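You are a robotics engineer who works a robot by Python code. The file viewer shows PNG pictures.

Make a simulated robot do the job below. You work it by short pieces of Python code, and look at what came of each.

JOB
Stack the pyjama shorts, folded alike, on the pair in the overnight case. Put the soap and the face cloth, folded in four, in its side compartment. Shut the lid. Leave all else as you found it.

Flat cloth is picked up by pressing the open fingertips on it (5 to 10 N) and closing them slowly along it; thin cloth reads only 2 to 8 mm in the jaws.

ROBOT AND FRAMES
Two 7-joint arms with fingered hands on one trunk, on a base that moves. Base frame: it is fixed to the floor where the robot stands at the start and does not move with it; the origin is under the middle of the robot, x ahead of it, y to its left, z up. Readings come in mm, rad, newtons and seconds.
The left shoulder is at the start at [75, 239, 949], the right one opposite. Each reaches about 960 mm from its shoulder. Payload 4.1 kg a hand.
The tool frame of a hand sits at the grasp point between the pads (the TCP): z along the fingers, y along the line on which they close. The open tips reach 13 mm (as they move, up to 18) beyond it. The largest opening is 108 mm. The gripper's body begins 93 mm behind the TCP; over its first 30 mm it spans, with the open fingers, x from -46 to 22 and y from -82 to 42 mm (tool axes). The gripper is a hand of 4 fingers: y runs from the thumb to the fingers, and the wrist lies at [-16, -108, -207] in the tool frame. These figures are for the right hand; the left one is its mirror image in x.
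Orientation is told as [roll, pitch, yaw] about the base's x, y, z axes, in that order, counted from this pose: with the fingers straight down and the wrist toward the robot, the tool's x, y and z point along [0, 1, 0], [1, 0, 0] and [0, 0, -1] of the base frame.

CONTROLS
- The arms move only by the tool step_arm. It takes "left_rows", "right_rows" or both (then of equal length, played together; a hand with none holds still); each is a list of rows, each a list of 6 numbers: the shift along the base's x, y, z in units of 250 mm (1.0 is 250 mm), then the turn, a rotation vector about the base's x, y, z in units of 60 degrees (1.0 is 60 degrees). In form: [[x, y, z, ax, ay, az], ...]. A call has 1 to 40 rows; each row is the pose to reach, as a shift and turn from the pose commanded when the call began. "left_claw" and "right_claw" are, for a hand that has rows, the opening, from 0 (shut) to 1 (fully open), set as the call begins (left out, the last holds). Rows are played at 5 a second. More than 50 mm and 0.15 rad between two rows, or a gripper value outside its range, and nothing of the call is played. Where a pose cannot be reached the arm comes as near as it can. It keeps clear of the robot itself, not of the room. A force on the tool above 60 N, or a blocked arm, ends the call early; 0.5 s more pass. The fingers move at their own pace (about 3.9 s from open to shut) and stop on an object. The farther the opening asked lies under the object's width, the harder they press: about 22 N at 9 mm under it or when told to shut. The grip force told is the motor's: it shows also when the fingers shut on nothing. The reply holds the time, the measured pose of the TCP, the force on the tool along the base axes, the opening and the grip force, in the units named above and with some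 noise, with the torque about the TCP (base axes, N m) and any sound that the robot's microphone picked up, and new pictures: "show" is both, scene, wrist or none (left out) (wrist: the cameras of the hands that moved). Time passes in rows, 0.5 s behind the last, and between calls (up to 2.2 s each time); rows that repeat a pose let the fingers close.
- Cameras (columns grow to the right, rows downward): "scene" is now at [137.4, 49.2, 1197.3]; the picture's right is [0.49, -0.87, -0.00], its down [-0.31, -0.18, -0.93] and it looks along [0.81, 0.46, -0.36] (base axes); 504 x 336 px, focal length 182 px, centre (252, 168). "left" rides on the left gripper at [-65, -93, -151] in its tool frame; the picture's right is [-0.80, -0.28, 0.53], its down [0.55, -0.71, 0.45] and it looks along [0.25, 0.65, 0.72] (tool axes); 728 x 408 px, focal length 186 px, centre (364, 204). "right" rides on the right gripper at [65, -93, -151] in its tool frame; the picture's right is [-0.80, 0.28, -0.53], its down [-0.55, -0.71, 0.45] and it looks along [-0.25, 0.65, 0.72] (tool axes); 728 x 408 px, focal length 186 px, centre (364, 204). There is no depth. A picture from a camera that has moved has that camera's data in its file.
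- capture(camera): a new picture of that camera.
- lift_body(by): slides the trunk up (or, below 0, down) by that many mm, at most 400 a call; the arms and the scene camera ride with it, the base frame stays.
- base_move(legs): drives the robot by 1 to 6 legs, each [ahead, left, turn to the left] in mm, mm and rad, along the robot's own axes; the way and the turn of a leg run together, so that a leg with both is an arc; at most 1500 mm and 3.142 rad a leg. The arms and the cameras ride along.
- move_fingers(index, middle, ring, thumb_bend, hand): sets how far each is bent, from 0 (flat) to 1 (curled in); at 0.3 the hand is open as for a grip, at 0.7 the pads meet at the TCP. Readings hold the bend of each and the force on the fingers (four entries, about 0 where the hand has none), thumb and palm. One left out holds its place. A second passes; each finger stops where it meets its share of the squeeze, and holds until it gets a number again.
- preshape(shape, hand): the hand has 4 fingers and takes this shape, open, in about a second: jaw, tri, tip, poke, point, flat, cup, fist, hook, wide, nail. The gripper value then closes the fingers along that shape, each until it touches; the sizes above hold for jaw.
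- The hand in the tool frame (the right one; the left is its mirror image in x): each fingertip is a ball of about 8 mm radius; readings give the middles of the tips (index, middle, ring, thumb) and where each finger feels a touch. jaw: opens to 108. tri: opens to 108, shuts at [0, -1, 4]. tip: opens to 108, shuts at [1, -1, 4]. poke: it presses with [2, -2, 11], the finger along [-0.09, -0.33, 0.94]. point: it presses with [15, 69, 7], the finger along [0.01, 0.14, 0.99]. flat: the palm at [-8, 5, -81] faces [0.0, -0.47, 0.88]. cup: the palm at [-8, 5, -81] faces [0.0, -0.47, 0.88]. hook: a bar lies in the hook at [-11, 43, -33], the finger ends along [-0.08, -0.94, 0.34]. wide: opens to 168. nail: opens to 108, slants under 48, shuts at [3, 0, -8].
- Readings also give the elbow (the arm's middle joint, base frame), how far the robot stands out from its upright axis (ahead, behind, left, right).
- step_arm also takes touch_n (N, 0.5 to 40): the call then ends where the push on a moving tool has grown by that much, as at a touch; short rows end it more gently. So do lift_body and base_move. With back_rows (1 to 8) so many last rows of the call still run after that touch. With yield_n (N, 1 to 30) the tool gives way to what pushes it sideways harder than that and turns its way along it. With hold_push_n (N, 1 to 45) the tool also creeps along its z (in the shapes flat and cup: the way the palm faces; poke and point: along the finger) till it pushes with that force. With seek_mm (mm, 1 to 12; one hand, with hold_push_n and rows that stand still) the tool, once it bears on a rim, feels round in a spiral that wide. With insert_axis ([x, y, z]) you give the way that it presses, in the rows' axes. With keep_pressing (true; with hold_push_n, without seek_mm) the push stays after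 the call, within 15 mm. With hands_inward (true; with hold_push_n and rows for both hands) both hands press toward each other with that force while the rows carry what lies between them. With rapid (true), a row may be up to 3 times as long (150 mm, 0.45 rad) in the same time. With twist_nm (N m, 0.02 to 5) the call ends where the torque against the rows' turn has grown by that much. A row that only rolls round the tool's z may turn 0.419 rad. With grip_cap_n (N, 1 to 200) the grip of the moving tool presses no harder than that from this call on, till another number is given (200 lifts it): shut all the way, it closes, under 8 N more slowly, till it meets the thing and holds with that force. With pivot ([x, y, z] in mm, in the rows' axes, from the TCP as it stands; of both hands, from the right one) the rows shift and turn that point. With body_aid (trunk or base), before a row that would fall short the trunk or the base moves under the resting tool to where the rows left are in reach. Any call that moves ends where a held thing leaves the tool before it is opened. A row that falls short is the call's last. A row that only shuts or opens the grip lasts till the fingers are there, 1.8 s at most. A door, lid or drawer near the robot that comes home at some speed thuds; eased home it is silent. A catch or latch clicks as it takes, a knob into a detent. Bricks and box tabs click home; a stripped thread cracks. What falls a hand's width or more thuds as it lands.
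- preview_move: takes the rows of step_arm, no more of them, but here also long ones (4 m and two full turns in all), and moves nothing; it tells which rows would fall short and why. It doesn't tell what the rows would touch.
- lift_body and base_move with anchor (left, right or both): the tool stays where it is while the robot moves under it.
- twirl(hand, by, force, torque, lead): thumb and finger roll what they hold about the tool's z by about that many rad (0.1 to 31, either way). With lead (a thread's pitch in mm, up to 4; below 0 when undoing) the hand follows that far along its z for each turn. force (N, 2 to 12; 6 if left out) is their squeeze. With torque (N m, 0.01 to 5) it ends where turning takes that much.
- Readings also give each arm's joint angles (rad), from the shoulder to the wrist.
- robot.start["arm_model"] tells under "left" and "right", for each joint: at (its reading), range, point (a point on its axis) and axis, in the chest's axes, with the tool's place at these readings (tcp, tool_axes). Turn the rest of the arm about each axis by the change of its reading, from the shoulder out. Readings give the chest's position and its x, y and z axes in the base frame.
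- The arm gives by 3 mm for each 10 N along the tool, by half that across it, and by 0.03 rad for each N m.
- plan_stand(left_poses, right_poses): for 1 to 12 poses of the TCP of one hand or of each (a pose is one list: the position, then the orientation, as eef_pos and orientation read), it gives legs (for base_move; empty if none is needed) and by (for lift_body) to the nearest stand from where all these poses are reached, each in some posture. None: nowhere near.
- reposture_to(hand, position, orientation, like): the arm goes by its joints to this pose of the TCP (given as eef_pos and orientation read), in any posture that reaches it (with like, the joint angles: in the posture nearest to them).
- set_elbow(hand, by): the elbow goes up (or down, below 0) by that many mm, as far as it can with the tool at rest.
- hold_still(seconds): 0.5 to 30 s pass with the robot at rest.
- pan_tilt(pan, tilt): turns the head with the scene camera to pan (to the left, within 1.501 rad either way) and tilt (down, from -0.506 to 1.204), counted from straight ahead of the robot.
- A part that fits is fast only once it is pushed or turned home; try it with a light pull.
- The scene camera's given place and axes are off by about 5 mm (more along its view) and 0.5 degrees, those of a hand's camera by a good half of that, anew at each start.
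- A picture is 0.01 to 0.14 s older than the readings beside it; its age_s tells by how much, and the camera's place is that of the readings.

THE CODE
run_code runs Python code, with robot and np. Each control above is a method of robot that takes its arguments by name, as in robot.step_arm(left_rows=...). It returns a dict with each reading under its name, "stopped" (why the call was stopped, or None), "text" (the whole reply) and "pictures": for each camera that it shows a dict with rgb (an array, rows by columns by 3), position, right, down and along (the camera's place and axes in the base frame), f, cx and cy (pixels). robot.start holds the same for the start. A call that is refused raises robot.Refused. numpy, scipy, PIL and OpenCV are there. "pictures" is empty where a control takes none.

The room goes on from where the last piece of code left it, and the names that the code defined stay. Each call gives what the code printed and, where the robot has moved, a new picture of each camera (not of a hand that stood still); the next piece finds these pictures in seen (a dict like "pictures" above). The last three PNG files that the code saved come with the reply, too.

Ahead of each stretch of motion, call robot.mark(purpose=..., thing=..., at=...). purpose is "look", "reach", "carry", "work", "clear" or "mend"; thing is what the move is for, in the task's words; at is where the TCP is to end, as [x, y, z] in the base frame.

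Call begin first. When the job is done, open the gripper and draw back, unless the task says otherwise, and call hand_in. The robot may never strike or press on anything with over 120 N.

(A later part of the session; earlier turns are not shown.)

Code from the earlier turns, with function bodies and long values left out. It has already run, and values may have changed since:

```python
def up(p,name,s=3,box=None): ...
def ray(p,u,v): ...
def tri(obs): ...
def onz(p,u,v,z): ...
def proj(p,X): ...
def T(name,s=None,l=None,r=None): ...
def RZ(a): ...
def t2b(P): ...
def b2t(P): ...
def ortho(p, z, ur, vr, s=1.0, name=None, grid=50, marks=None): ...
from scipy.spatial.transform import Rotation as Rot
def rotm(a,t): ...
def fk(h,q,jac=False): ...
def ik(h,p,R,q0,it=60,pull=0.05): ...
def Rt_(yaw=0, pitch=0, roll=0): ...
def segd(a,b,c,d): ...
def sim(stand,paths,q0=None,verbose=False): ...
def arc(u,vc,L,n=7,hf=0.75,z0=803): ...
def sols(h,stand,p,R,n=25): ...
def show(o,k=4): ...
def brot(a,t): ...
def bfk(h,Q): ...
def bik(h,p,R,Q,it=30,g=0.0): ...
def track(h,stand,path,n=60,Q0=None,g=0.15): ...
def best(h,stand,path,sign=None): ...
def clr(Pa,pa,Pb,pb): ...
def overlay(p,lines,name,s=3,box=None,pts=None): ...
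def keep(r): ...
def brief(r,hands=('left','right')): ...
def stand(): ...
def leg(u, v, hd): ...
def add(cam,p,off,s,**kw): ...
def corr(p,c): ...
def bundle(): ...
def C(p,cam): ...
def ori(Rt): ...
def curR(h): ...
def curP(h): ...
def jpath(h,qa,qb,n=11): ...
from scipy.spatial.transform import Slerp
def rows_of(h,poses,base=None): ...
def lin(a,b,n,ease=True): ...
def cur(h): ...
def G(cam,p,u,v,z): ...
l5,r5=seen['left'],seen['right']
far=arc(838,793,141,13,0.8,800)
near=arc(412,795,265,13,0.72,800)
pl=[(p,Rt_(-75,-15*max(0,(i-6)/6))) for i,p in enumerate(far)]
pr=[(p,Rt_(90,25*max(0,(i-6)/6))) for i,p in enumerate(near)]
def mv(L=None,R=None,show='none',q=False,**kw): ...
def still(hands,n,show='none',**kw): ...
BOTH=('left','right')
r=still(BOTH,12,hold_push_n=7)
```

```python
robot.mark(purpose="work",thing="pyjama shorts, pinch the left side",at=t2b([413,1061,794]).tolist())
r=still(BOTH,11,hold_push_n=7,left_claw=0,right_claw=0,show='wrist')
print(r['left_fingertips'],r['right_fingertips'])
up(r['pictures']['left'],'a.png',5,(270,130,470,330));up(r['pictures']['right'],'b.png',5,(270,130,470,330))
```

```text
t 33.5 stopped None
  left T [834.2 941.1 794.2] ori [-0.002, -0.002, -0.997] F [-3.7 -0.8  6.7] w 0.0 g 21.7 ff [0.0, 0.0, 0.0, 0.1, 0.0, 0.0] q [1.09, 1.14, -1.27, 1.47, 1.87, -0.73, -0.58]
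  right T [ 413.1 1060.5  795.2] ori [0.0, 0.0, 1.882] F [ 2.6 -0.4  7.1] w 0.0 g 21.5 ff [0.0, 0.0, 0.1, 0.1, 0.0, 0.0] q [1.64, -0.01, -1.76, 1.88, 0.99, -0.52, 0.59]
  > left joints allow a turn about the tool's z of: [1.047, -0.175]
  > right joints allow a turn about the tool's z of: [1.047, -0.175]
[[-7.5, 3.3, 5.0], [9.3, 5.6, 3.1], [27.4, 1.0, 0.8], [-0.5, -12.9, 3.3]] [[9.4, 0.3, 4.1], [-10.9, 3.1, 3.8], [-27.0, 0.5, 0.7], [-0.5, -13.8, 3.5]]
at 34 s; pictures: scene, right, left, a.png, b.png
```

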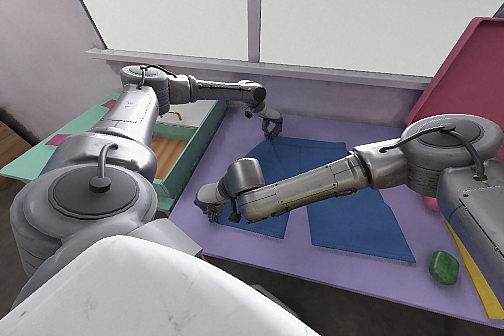

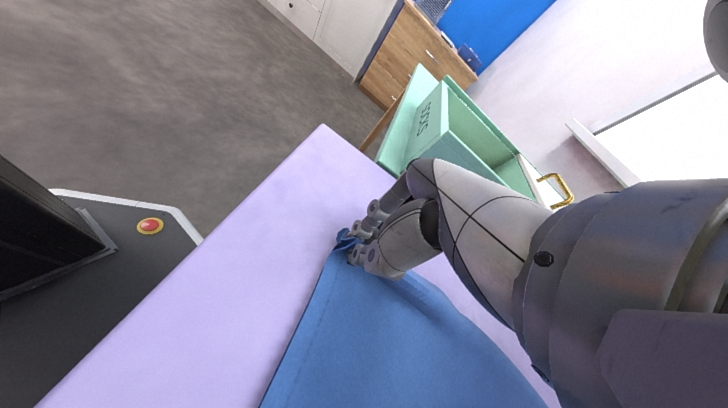

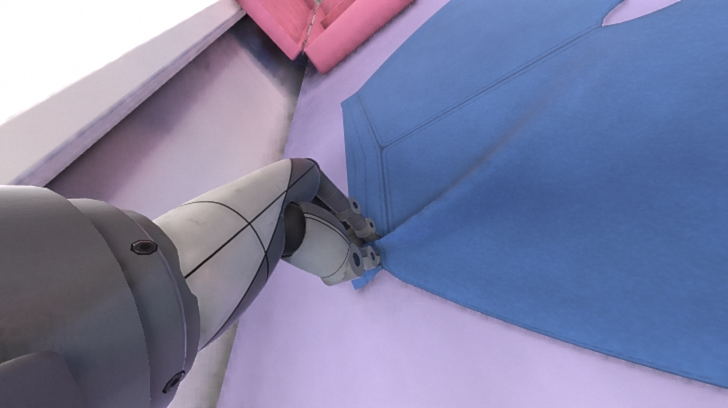

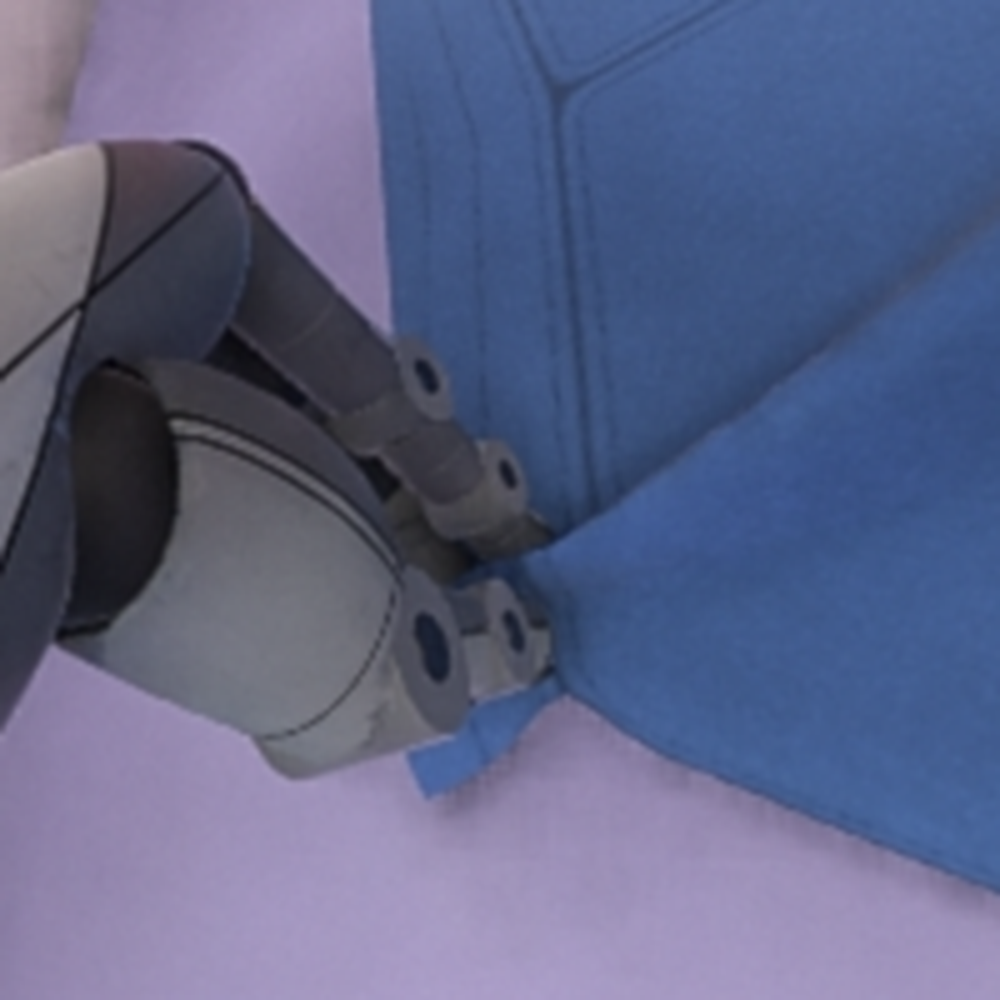

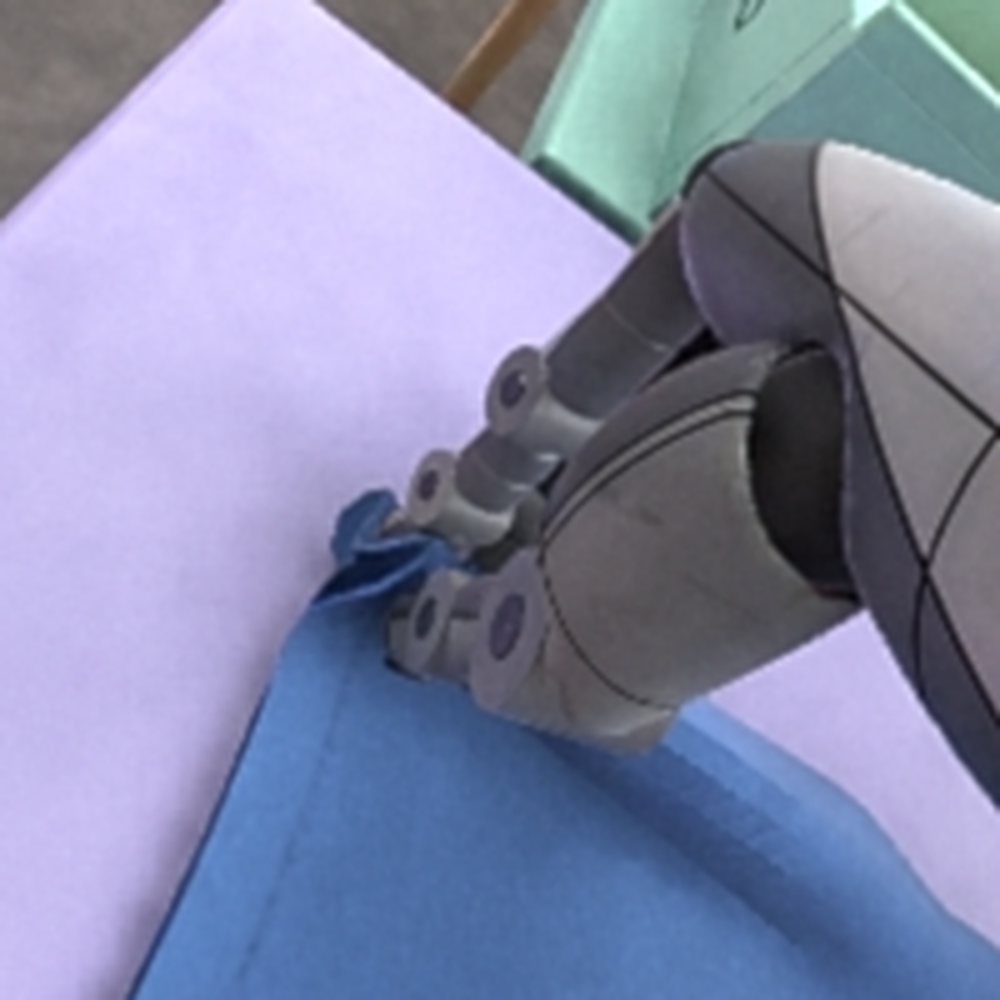

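```python
s6,l6,r6=seen['scene'],seen['left'],seen['right']
ortho(C(s6,'scene'),786,(280,960),(350,1250),1.5,'o1.png')
ortho(C(l6,'left'),786,(280,960),(350,1250),1.5,'o2.png')
```

```text
at 34 s; pictures: o1.png, o2.png
```

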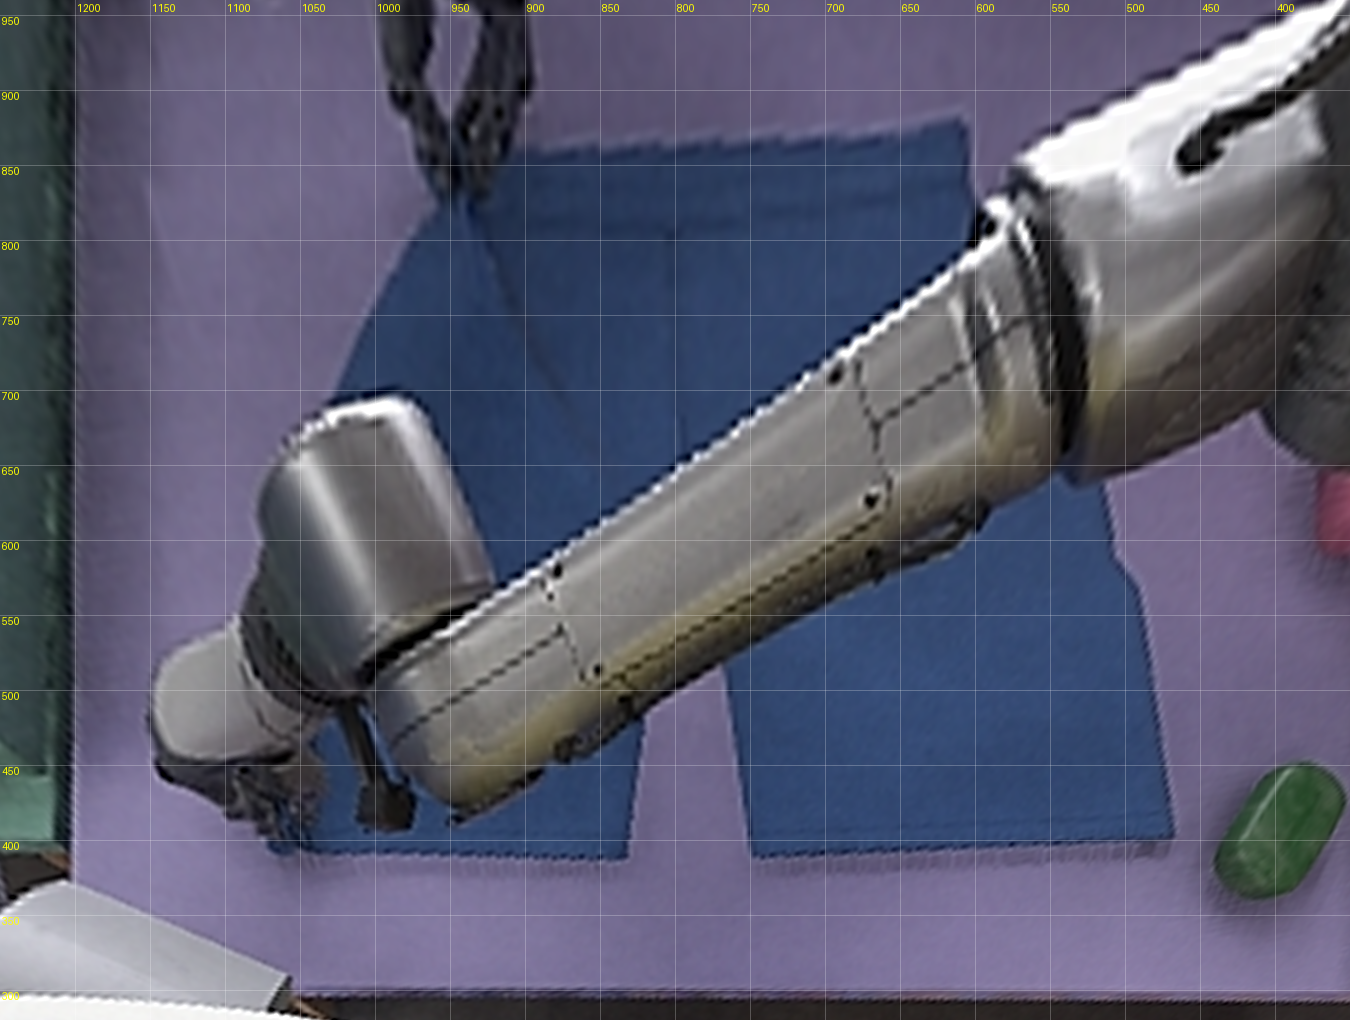

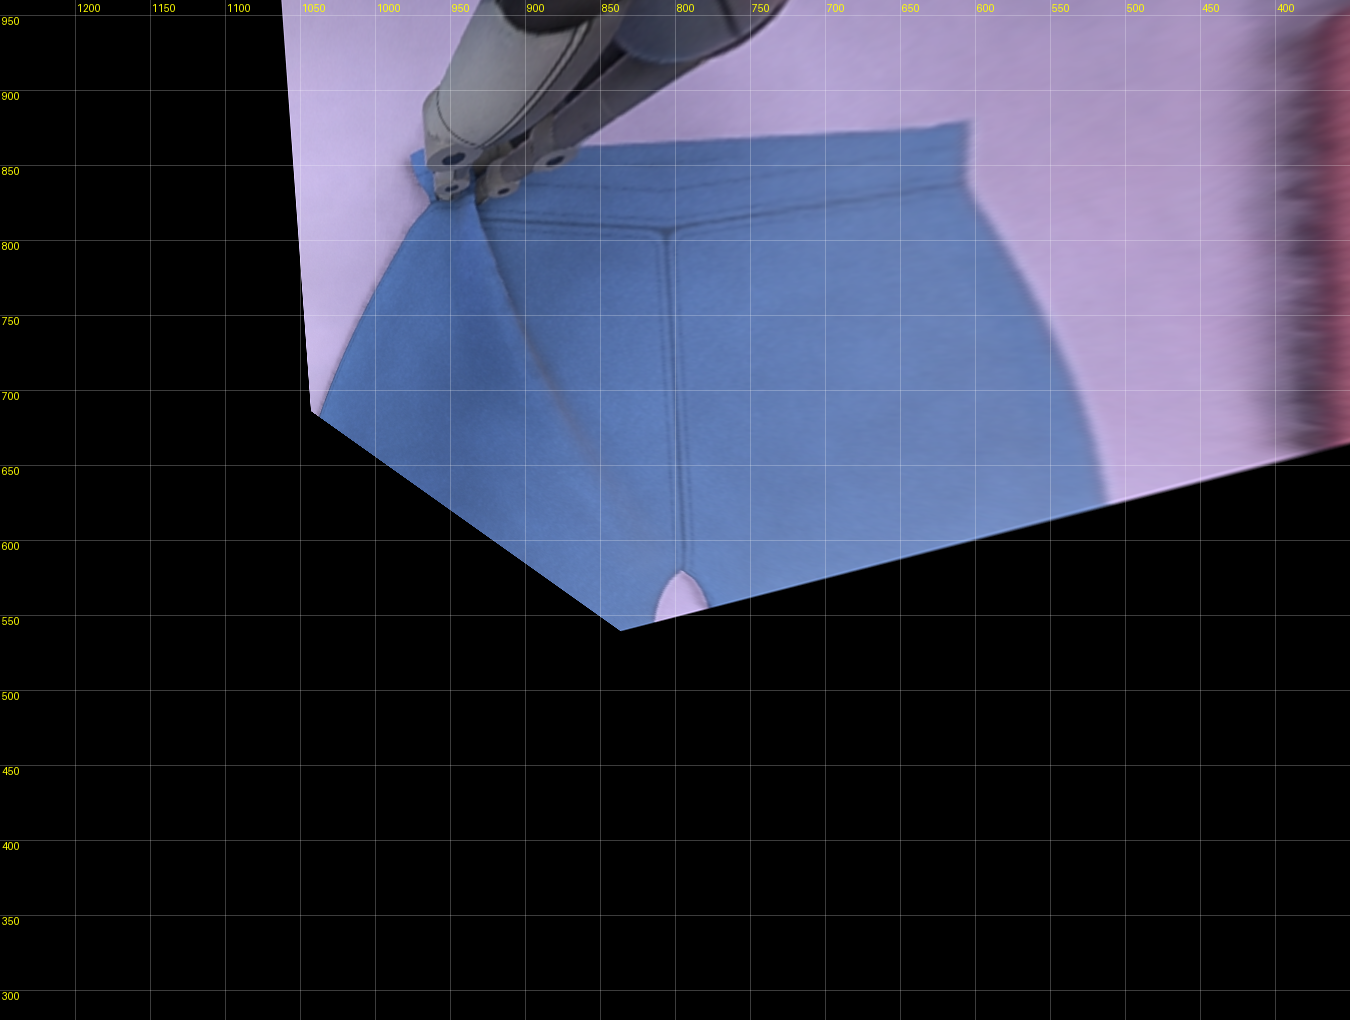

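```python
robot.mark(purpose="work",thing="pyjama shorts, fold lengthwise",at=t2b([424,528,806]).tolist())
FA,FB=curP('left'),np.array([842,678,806.]);NA,NB=curP('right'),np.array([424,530,806.])
def arcp(A,B,H,t):
    s=0.5-0.5*np.cos(t);p=A+(B-A)*s;p[2]+=H*np.sin(t);return p
def foldL(t):return (arcp(FA,FB,108,t),Rt_(-75-5*t/np.pi,-15*max(0,2*t/np.pi-1)))
def foldR(t):return (arcp(NA,NB,200,t),Rt_(90,25*max(0,2*t/np.pi-1)))
ts=np.radians([2,6,12,19,26,33,40,47,54,60,64])
r=mv([foldL(t) for t in ts],[foldR(t) for t in ts])
```

```text
t 36.2 stopped None
  left T [836.9 867.8 890.7] ori [0.002, 0.009, -1.023] F [-1.3 -0.   0.2] w 0.0 g 22.2 ff [0.0, 0.0, 0.0, 0.1, 0.0, 0.0] q [1.26, 1.1, -1.25, 1.51, 1.82, -0.86, -0.4]
  right T [416.7 911.9 975.9] ori [0.002, -0.004, 1.888] F [ 1.9  1.  -1.4] w 0.0 g 22.0 ff [0.1, 0.0, 0.0, 0.0, 0.0, 0.0] q [1.97, 0.52, -1.61, 2.29, 1.59, -0.45, 0.24]
  > left joints allow a turn about the tool's z of: [1.047, -3.491]
  > right joints allow a turn about the tool's z of: [0.0, 0.0]
at 36 s; pictures: scene, right, left
```

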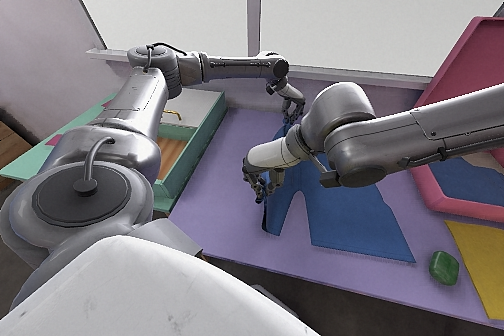

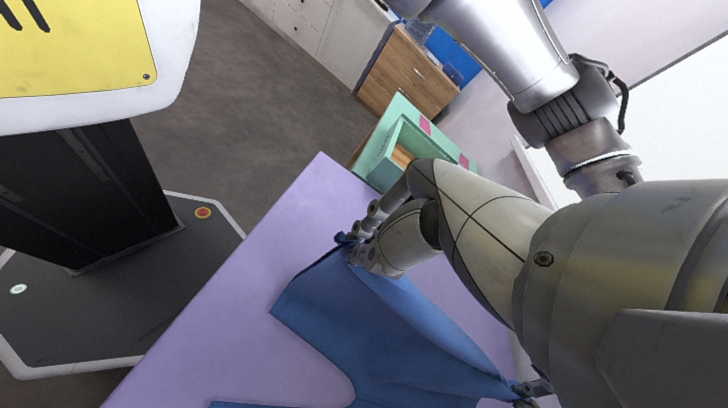

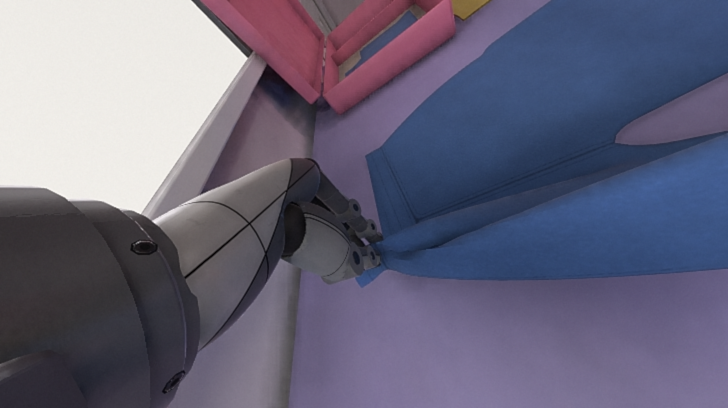

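```python
ts=np.radians([67,72,78,84,90,96,102,108,114,120,126,132,138,144,150,155,158])
A,B=[foldL(t) for t in ts],[foldR(t) for t in ts]
pv=robot.preview_move(left_rows=rows_of('left',A),right_rows=rows_of('right',B))['text'];print(pv)
if pv.startswith('every row'): r=mv(A,B)
```

```text
every row is in reach
left fingertips at the last pose, as now bent (base frame): [[580.0, 907.0, 840.0], [600.0, 915.0, 840.0], [612.0, 926.0, 845.0], [582.0, 926.0, 844.0]]
right fingertips at the last pose, as now bent (base frame): [[222.0, 651.0, 876.0], [242.0, 659.0, 876.0], [258.0, 662.0, 879.0], [236.0, 642.0, 871.0]]
t 41.7 stopped None
  left T [841.3 684.5 846. ] ori [0.0, 0.192, -1.068] F [-6.  -0.9  0.5] w 0.0 g 22.3 ff [0.1, 0.0, 0.1, 0.0, 0.0, 0.0] q [1.42, 0.54, -1.35, 0.95, 1.74, -1.02, -0.38]
  right T [422.7 546.9 879.1] ori [-0.003, -0.328, 1.887] F [6.1 1.6 0.7] w 0.0 g 21.6 ff [0.1, 0.1, 0.0, 0.1, 0.1, 0.0] q [1.19, 1.28, -1.29, 2.02, 2.5, -0.95, -1.38]
  > left joints allow a turn about the tool's z of: [0.175, -2.094]
  > right joints allow a turn about the tool's z of: [0.698, -2.618]
at 42 s; pictures: scene, right, left
```

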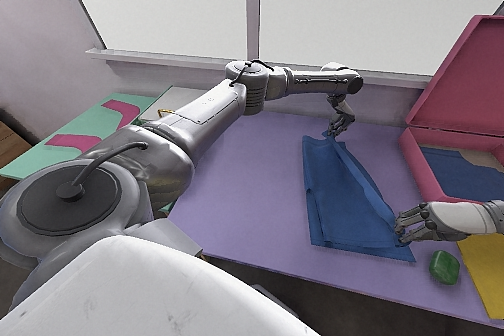

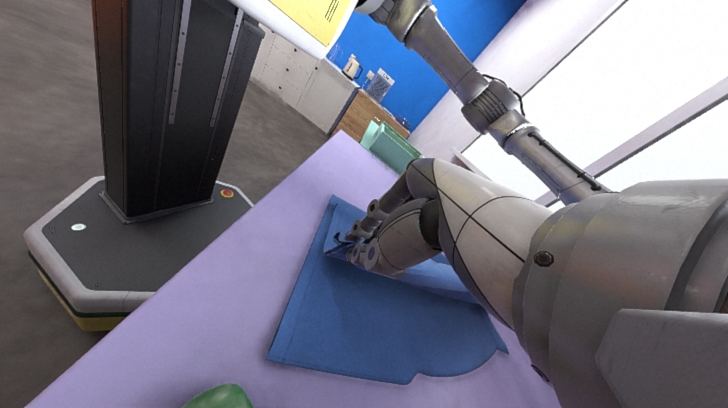

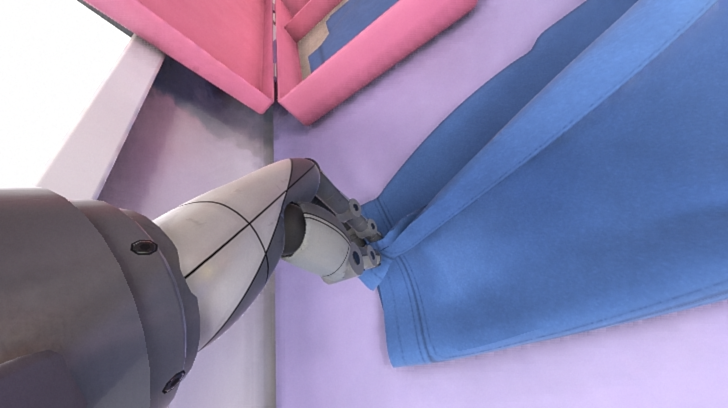

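```python
s7,l7,r7=seen['scene'],seen['left'],seen['right']
ortho(C(s7,'scene'),788,(330,930),(380,880),2,'o1.png')
up(l7,'a.png',3.5,(300,0,728,408));up(r7,'b.png',5,(240,160,540,408))
```

```text
at 42 s; pictures: o1.png, a.png, b.png
```

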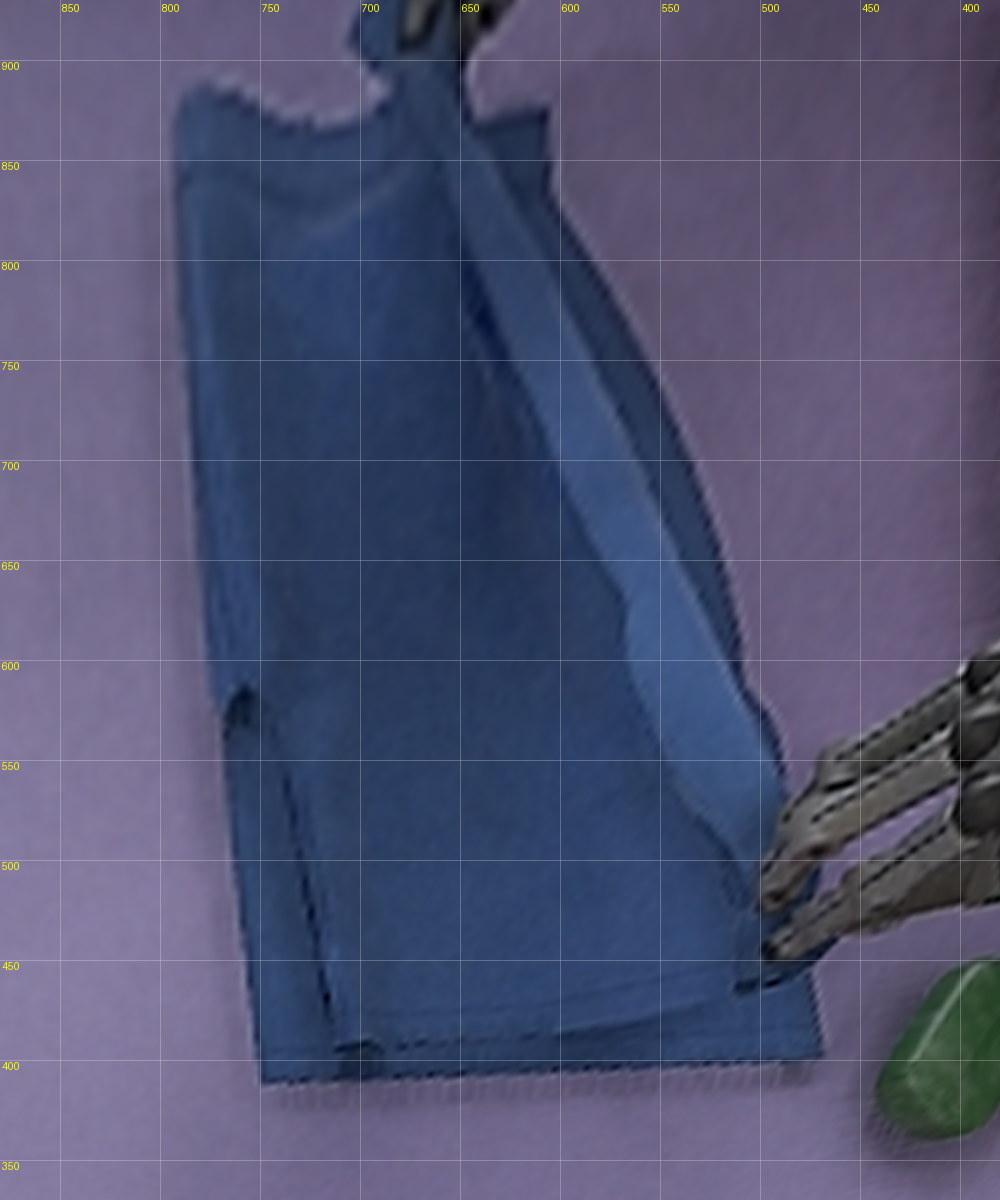

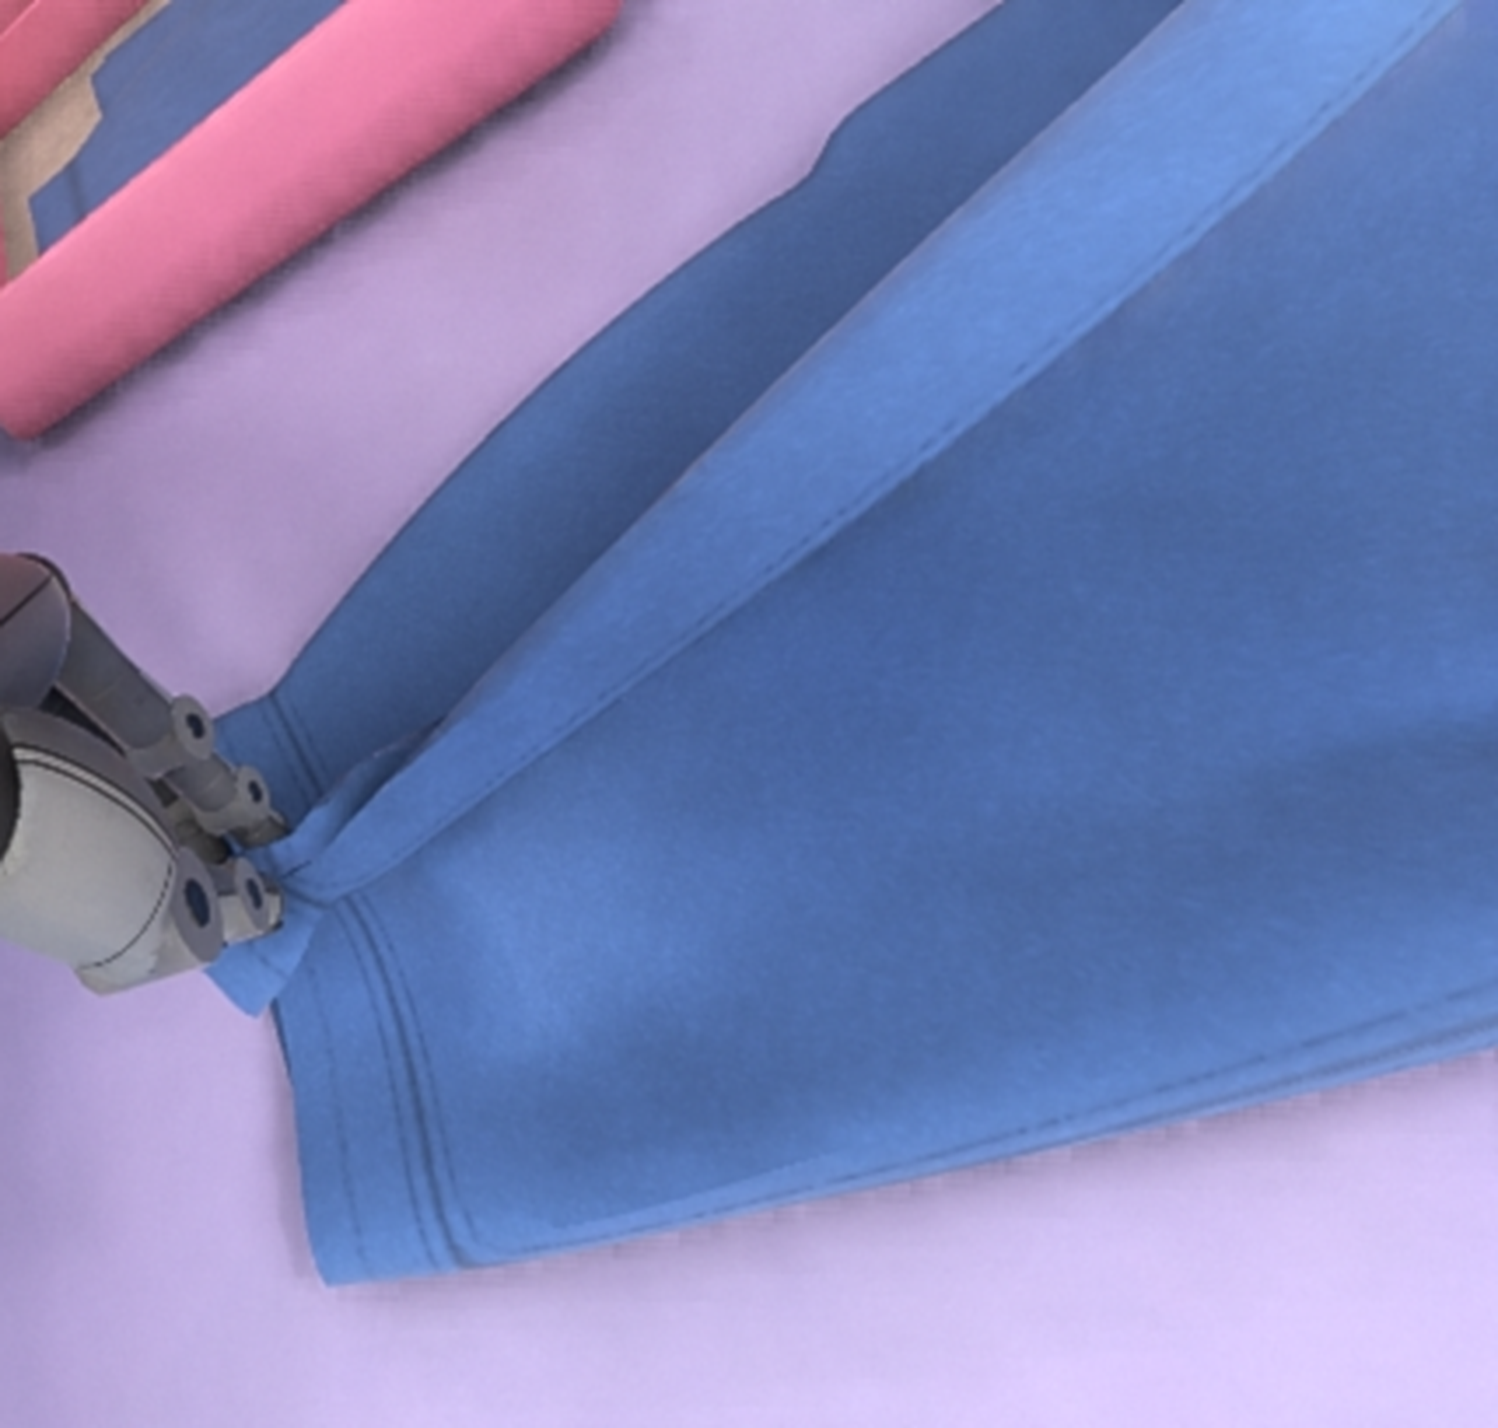

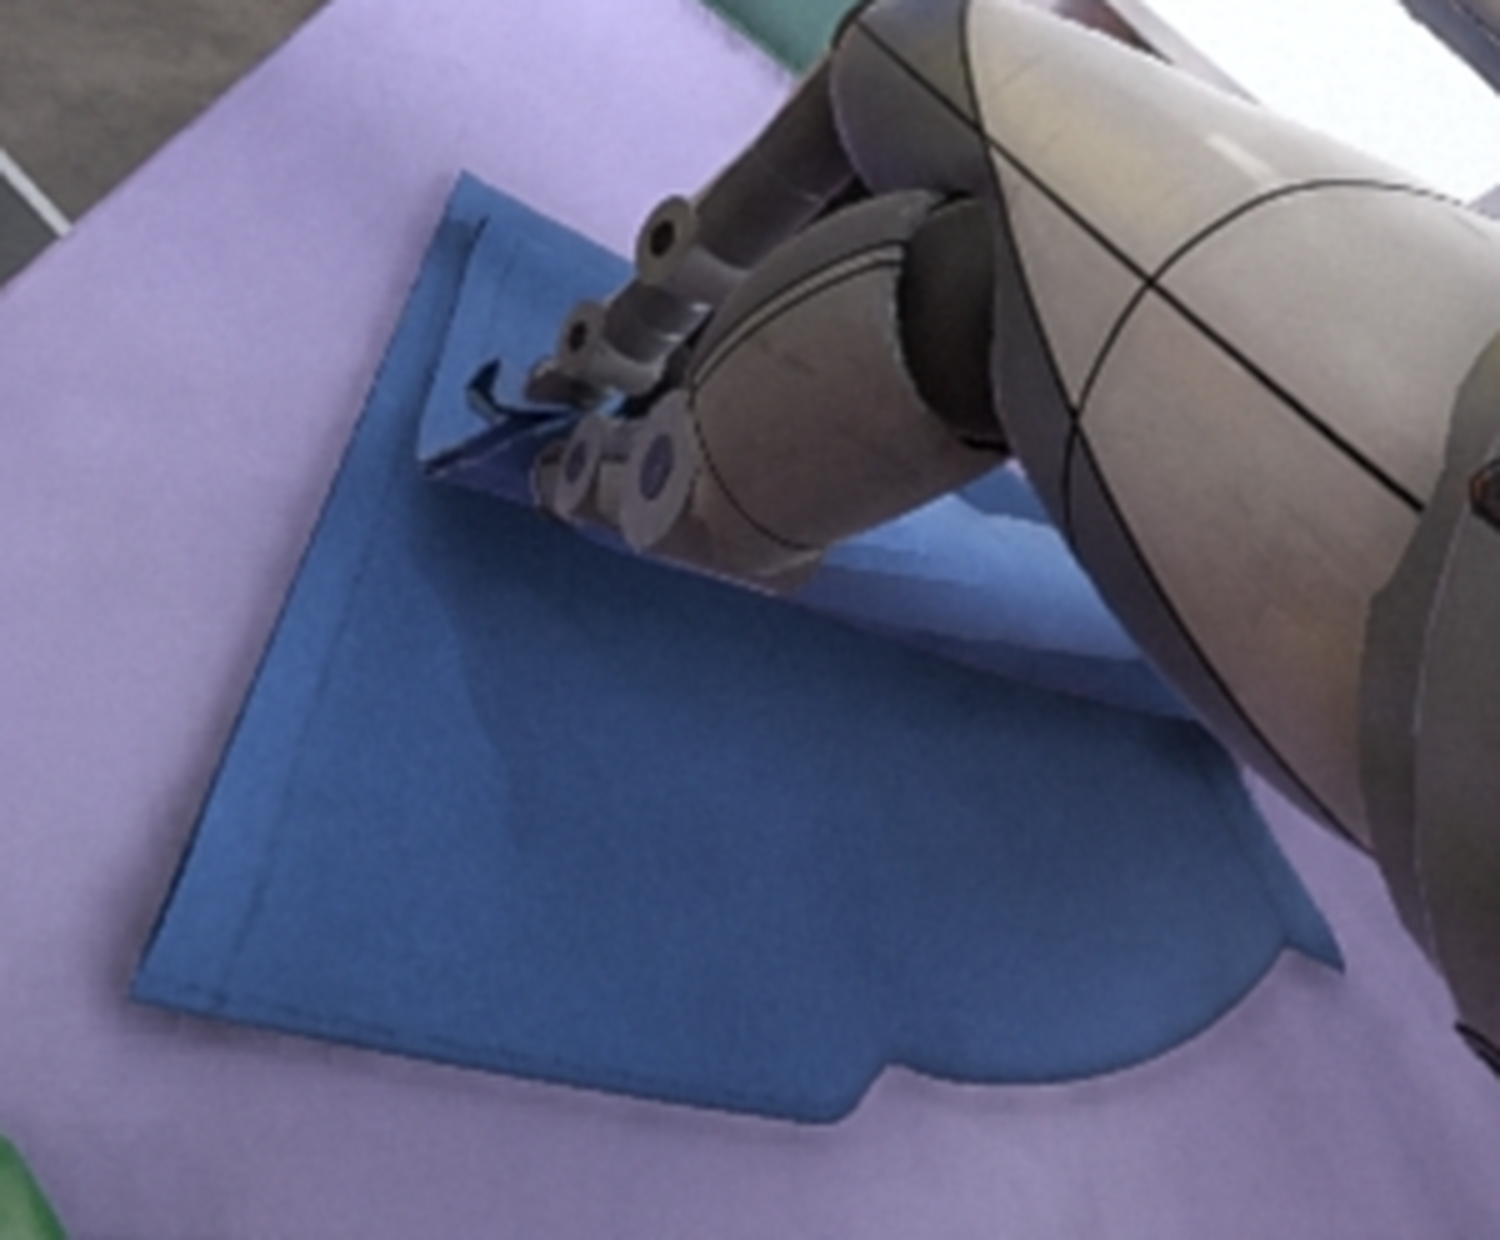

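```python
def avg(cam,n=4):
    ps=[robot.capture(camera=cam) for _ in range(n)]
    ps=[p['pictures'][cam] if 'pictures' in p else p for p in ps]
    p=dict(ps[-1]);p['rgb']=np.mean([q['rgb'] for q in ps],0);return p
def enh(p,g=1.8):
    q=dict(p);q['rgb']=np.clip(np.asarray(p['rgb'],float)*g,0,255);return q
r7=avg('right');s7=avg('scene')
up(enh(r7,1.3),'a.png',14,(305,185,385,265));up(enh(s7),'b.png',9,(290,120,430,275))
```

```text
at 42 s; pictures: a.png, b.png
```

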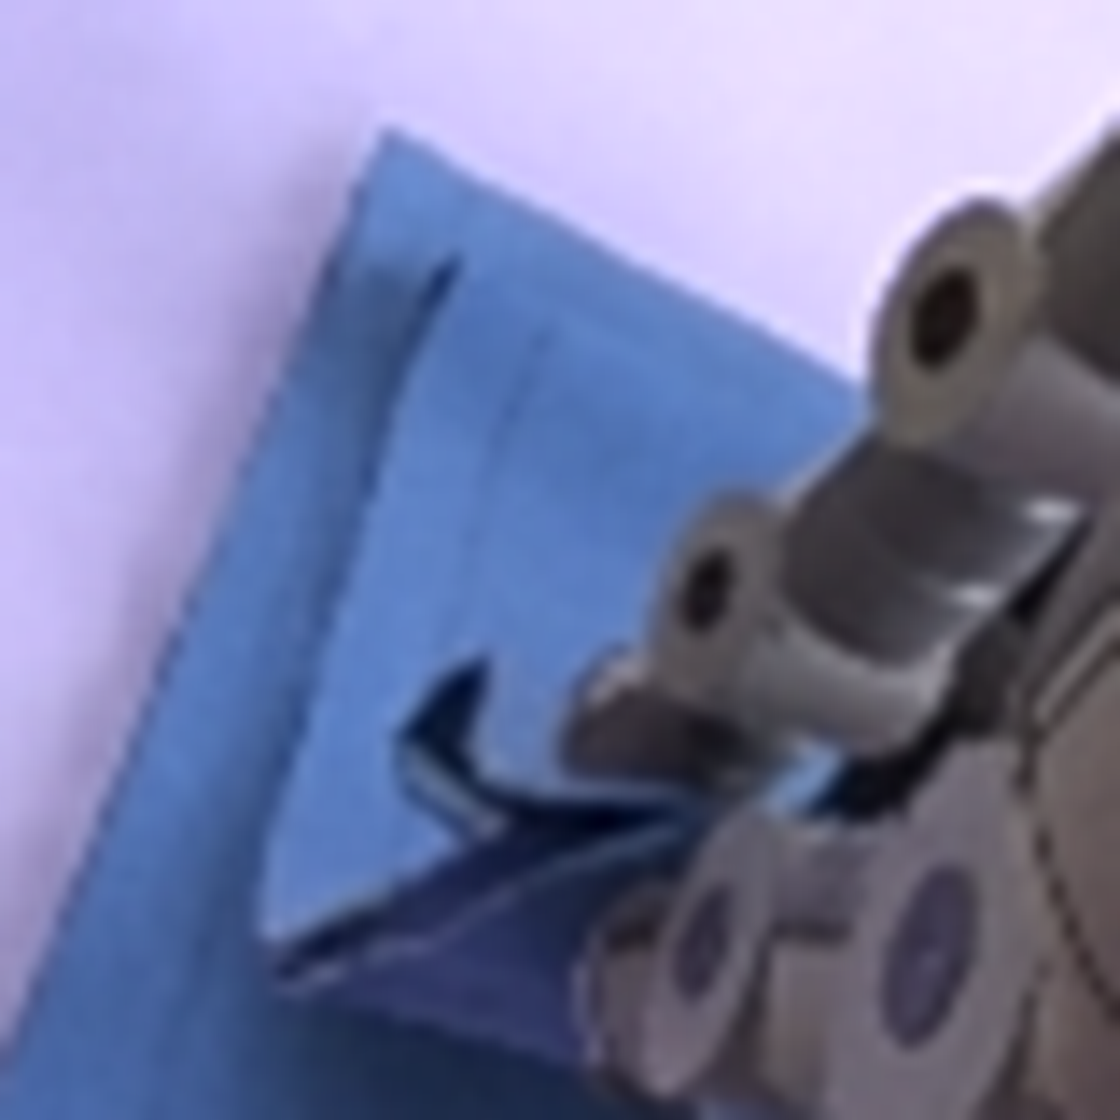

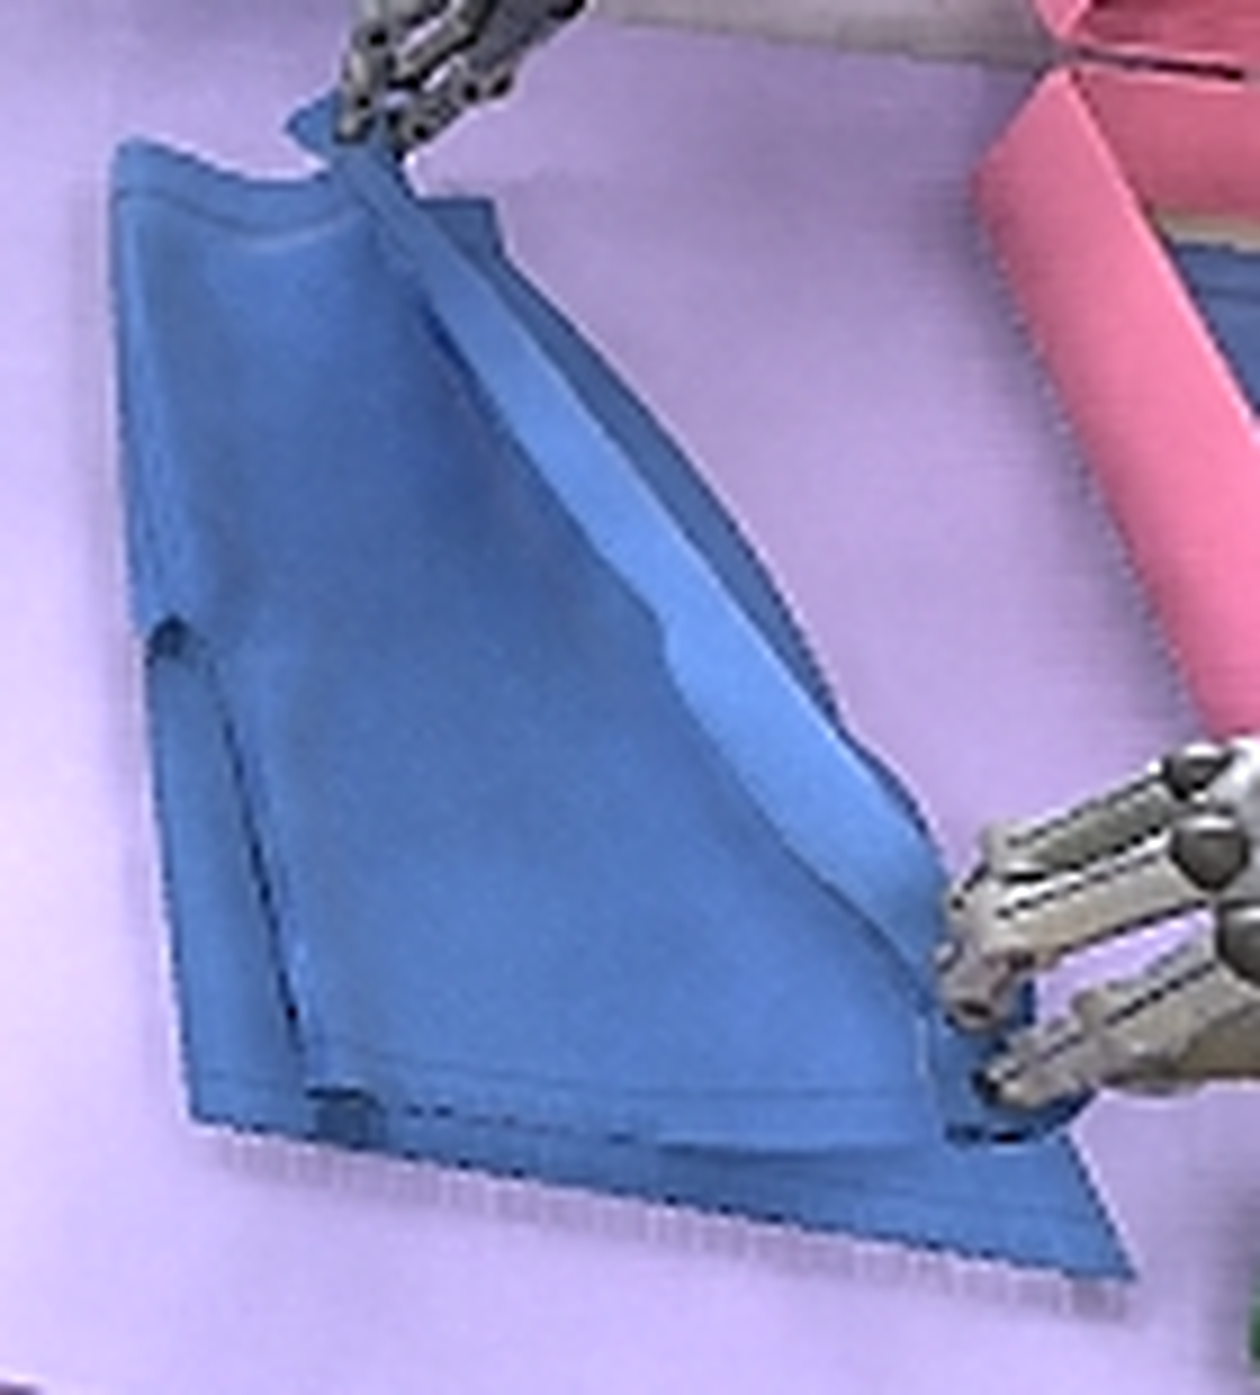

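```python
def onu(cam,p,x,y,uu,ax=0):
    o,d=ray(C(p,cam),x,y);o,d=b2t(o),b2t(d);return o+d*(uu-o[ax])/d[ax]
def TT(*obs):
    X,res=tri([(C(p,c),x,y) for c,p,x,y in obs]);return b2t(X),res
print('I',TT(('right',r7,305+458/14,185+258/14),('scene',s7,290+306/9,120+1092/9)))
print('lower inner',TT(('right',r7,305+387/14,185+127/14),('scene',s7,290+191/9,120+1116/9)))
print('lower outer',TT(('right',r7,240+131/5,160+997/5),('scene',s7,290+1139/9,120+1280/9)))
for nm,(x,y) in dict(a=(390,420),b=(330,620),c=(275,820),B=(272,975),top=(690,810),O=(485,662)).items():
    print(nm,[onu('right',r7,305+x/14,185+y/14,uu) for uu in (400,408)])
print('fold at waist',TT(('left',l7,300+328/3.5,1286/3.5),('scene',s7,290+125/9,120+140/9)))
print('lower waist corner',TT(('right',r7,240+1344/5,160+972/5),('scene',s7,290+492/9,120+199/9)))
print('flap waist corner',TT(('left',l7,300+256/3.5,1017/3.5),('scene',s7,290+286/9,120+127/9)))
```

```text
I (array([405. , 714.7, 793.2]), [1.5, 1.5])
lower inner (array([391.1, 748.9, 784.1]), [0.1, 0.1])
lower outer (array([402.7, 465.8, 785.3]), [0.2, 0.2])
a [array([400. , 641.4, 819.1]), array([408. , 683.9, 786.9])]
b [array([400. , 598.8, 827.3]), array([408. , 633.6, 796.6])]
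c [array([400. , 565.3, 835. ]), array([408. , 594. , 805.7])]
B [array([400. , 537.9, 849.6]), array([408. , 561.5, 822.9])]
top [array([400. , 507.4, 909.8]), array([408. , 525.4, 894.2])]
O [array([400. , 551.8, 873.1]), array([408. , 578. , 850.7])]
fold at waist (array([861.5, 790.5, 806. ]), [0.6, 0.6])
lower waist corner (array([878.5, 605.6, 786. ]), [0.3, 0.3])
flap waist corner (array([851.3, 721.8, 834.5]), [1.9, 1.9])
at 42 s; pictures: none, as the robot has not moved
```

```python
robot.mark(purpose="mend",thing="pyjama shorts, top leg lies too far right",at=t2b([419,738,992]).tolist())
A=lin(cur('left'),([837,762,897],Rt_(-78,-5)),12);B=lin(cur('right'),([419,738,992],Rt_(90,10)),12)
pv=robot.preview_move(left_rows=rows_of('left',A),right_rows=rows_of('right',B))['text'];print(pv)
if pv.startswith('every row'): r=mv(A,B)
s8=avg('scene');r8=avg('right')
ortho(enh(C(s8,'scene'),1.5),788,(330,930),(380,880),2,'o1.png');up(enh(r8,1.2),'a.png',4,(200,160,560,408))
```

```text
every row is in reach
left fingertips at the last pose, as now bent (base frame): [[553.0, 979.0, 891.0], [571.0, 986.0, 891.0], [584.0, 999.0, 896.0], [553.0, 998.0, 894.0]]
right fingertips at the last pose, as now bent (base frame): [[160.0, 831.0, 989.0], [179.0, 841.0, 988.0], [195.0, 843.0, 992.0], [173.0, 822.0, 986.0]]
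t 45.2 stopped None
  left T [837.  764.6 897.1] ori [0.003, 0.091, -1.051] F [-1.9 -1.1 -0.1] w 0.0 g 21.6 ff [0.0, 0.0, 0.1, 0.1, 0.1, 0.0] q [1.39, 0.86, -1.32, 1.33, 1.76, -0.94, -0.3]
  right T [419.  739.7 993.2] ori [0.005, -0.176, 1.881] F [ 1.6 -0.3 -0.1] w 0.0 g 22.4 ff [0.0, 0.0, 0.0, 0.0, 0.1, 0.0] q [1.69, 1.04, -1.44, 2.37, 2.15, -0.59, -0.53]
  > left joints allow a turn about the tool's z of: [0.698, -2.793]
  > right joints allow a turn about the tool's z of: [0.175, -3.316]
at 45 s; pictures: scene, right, left, o1.png, a.png
```

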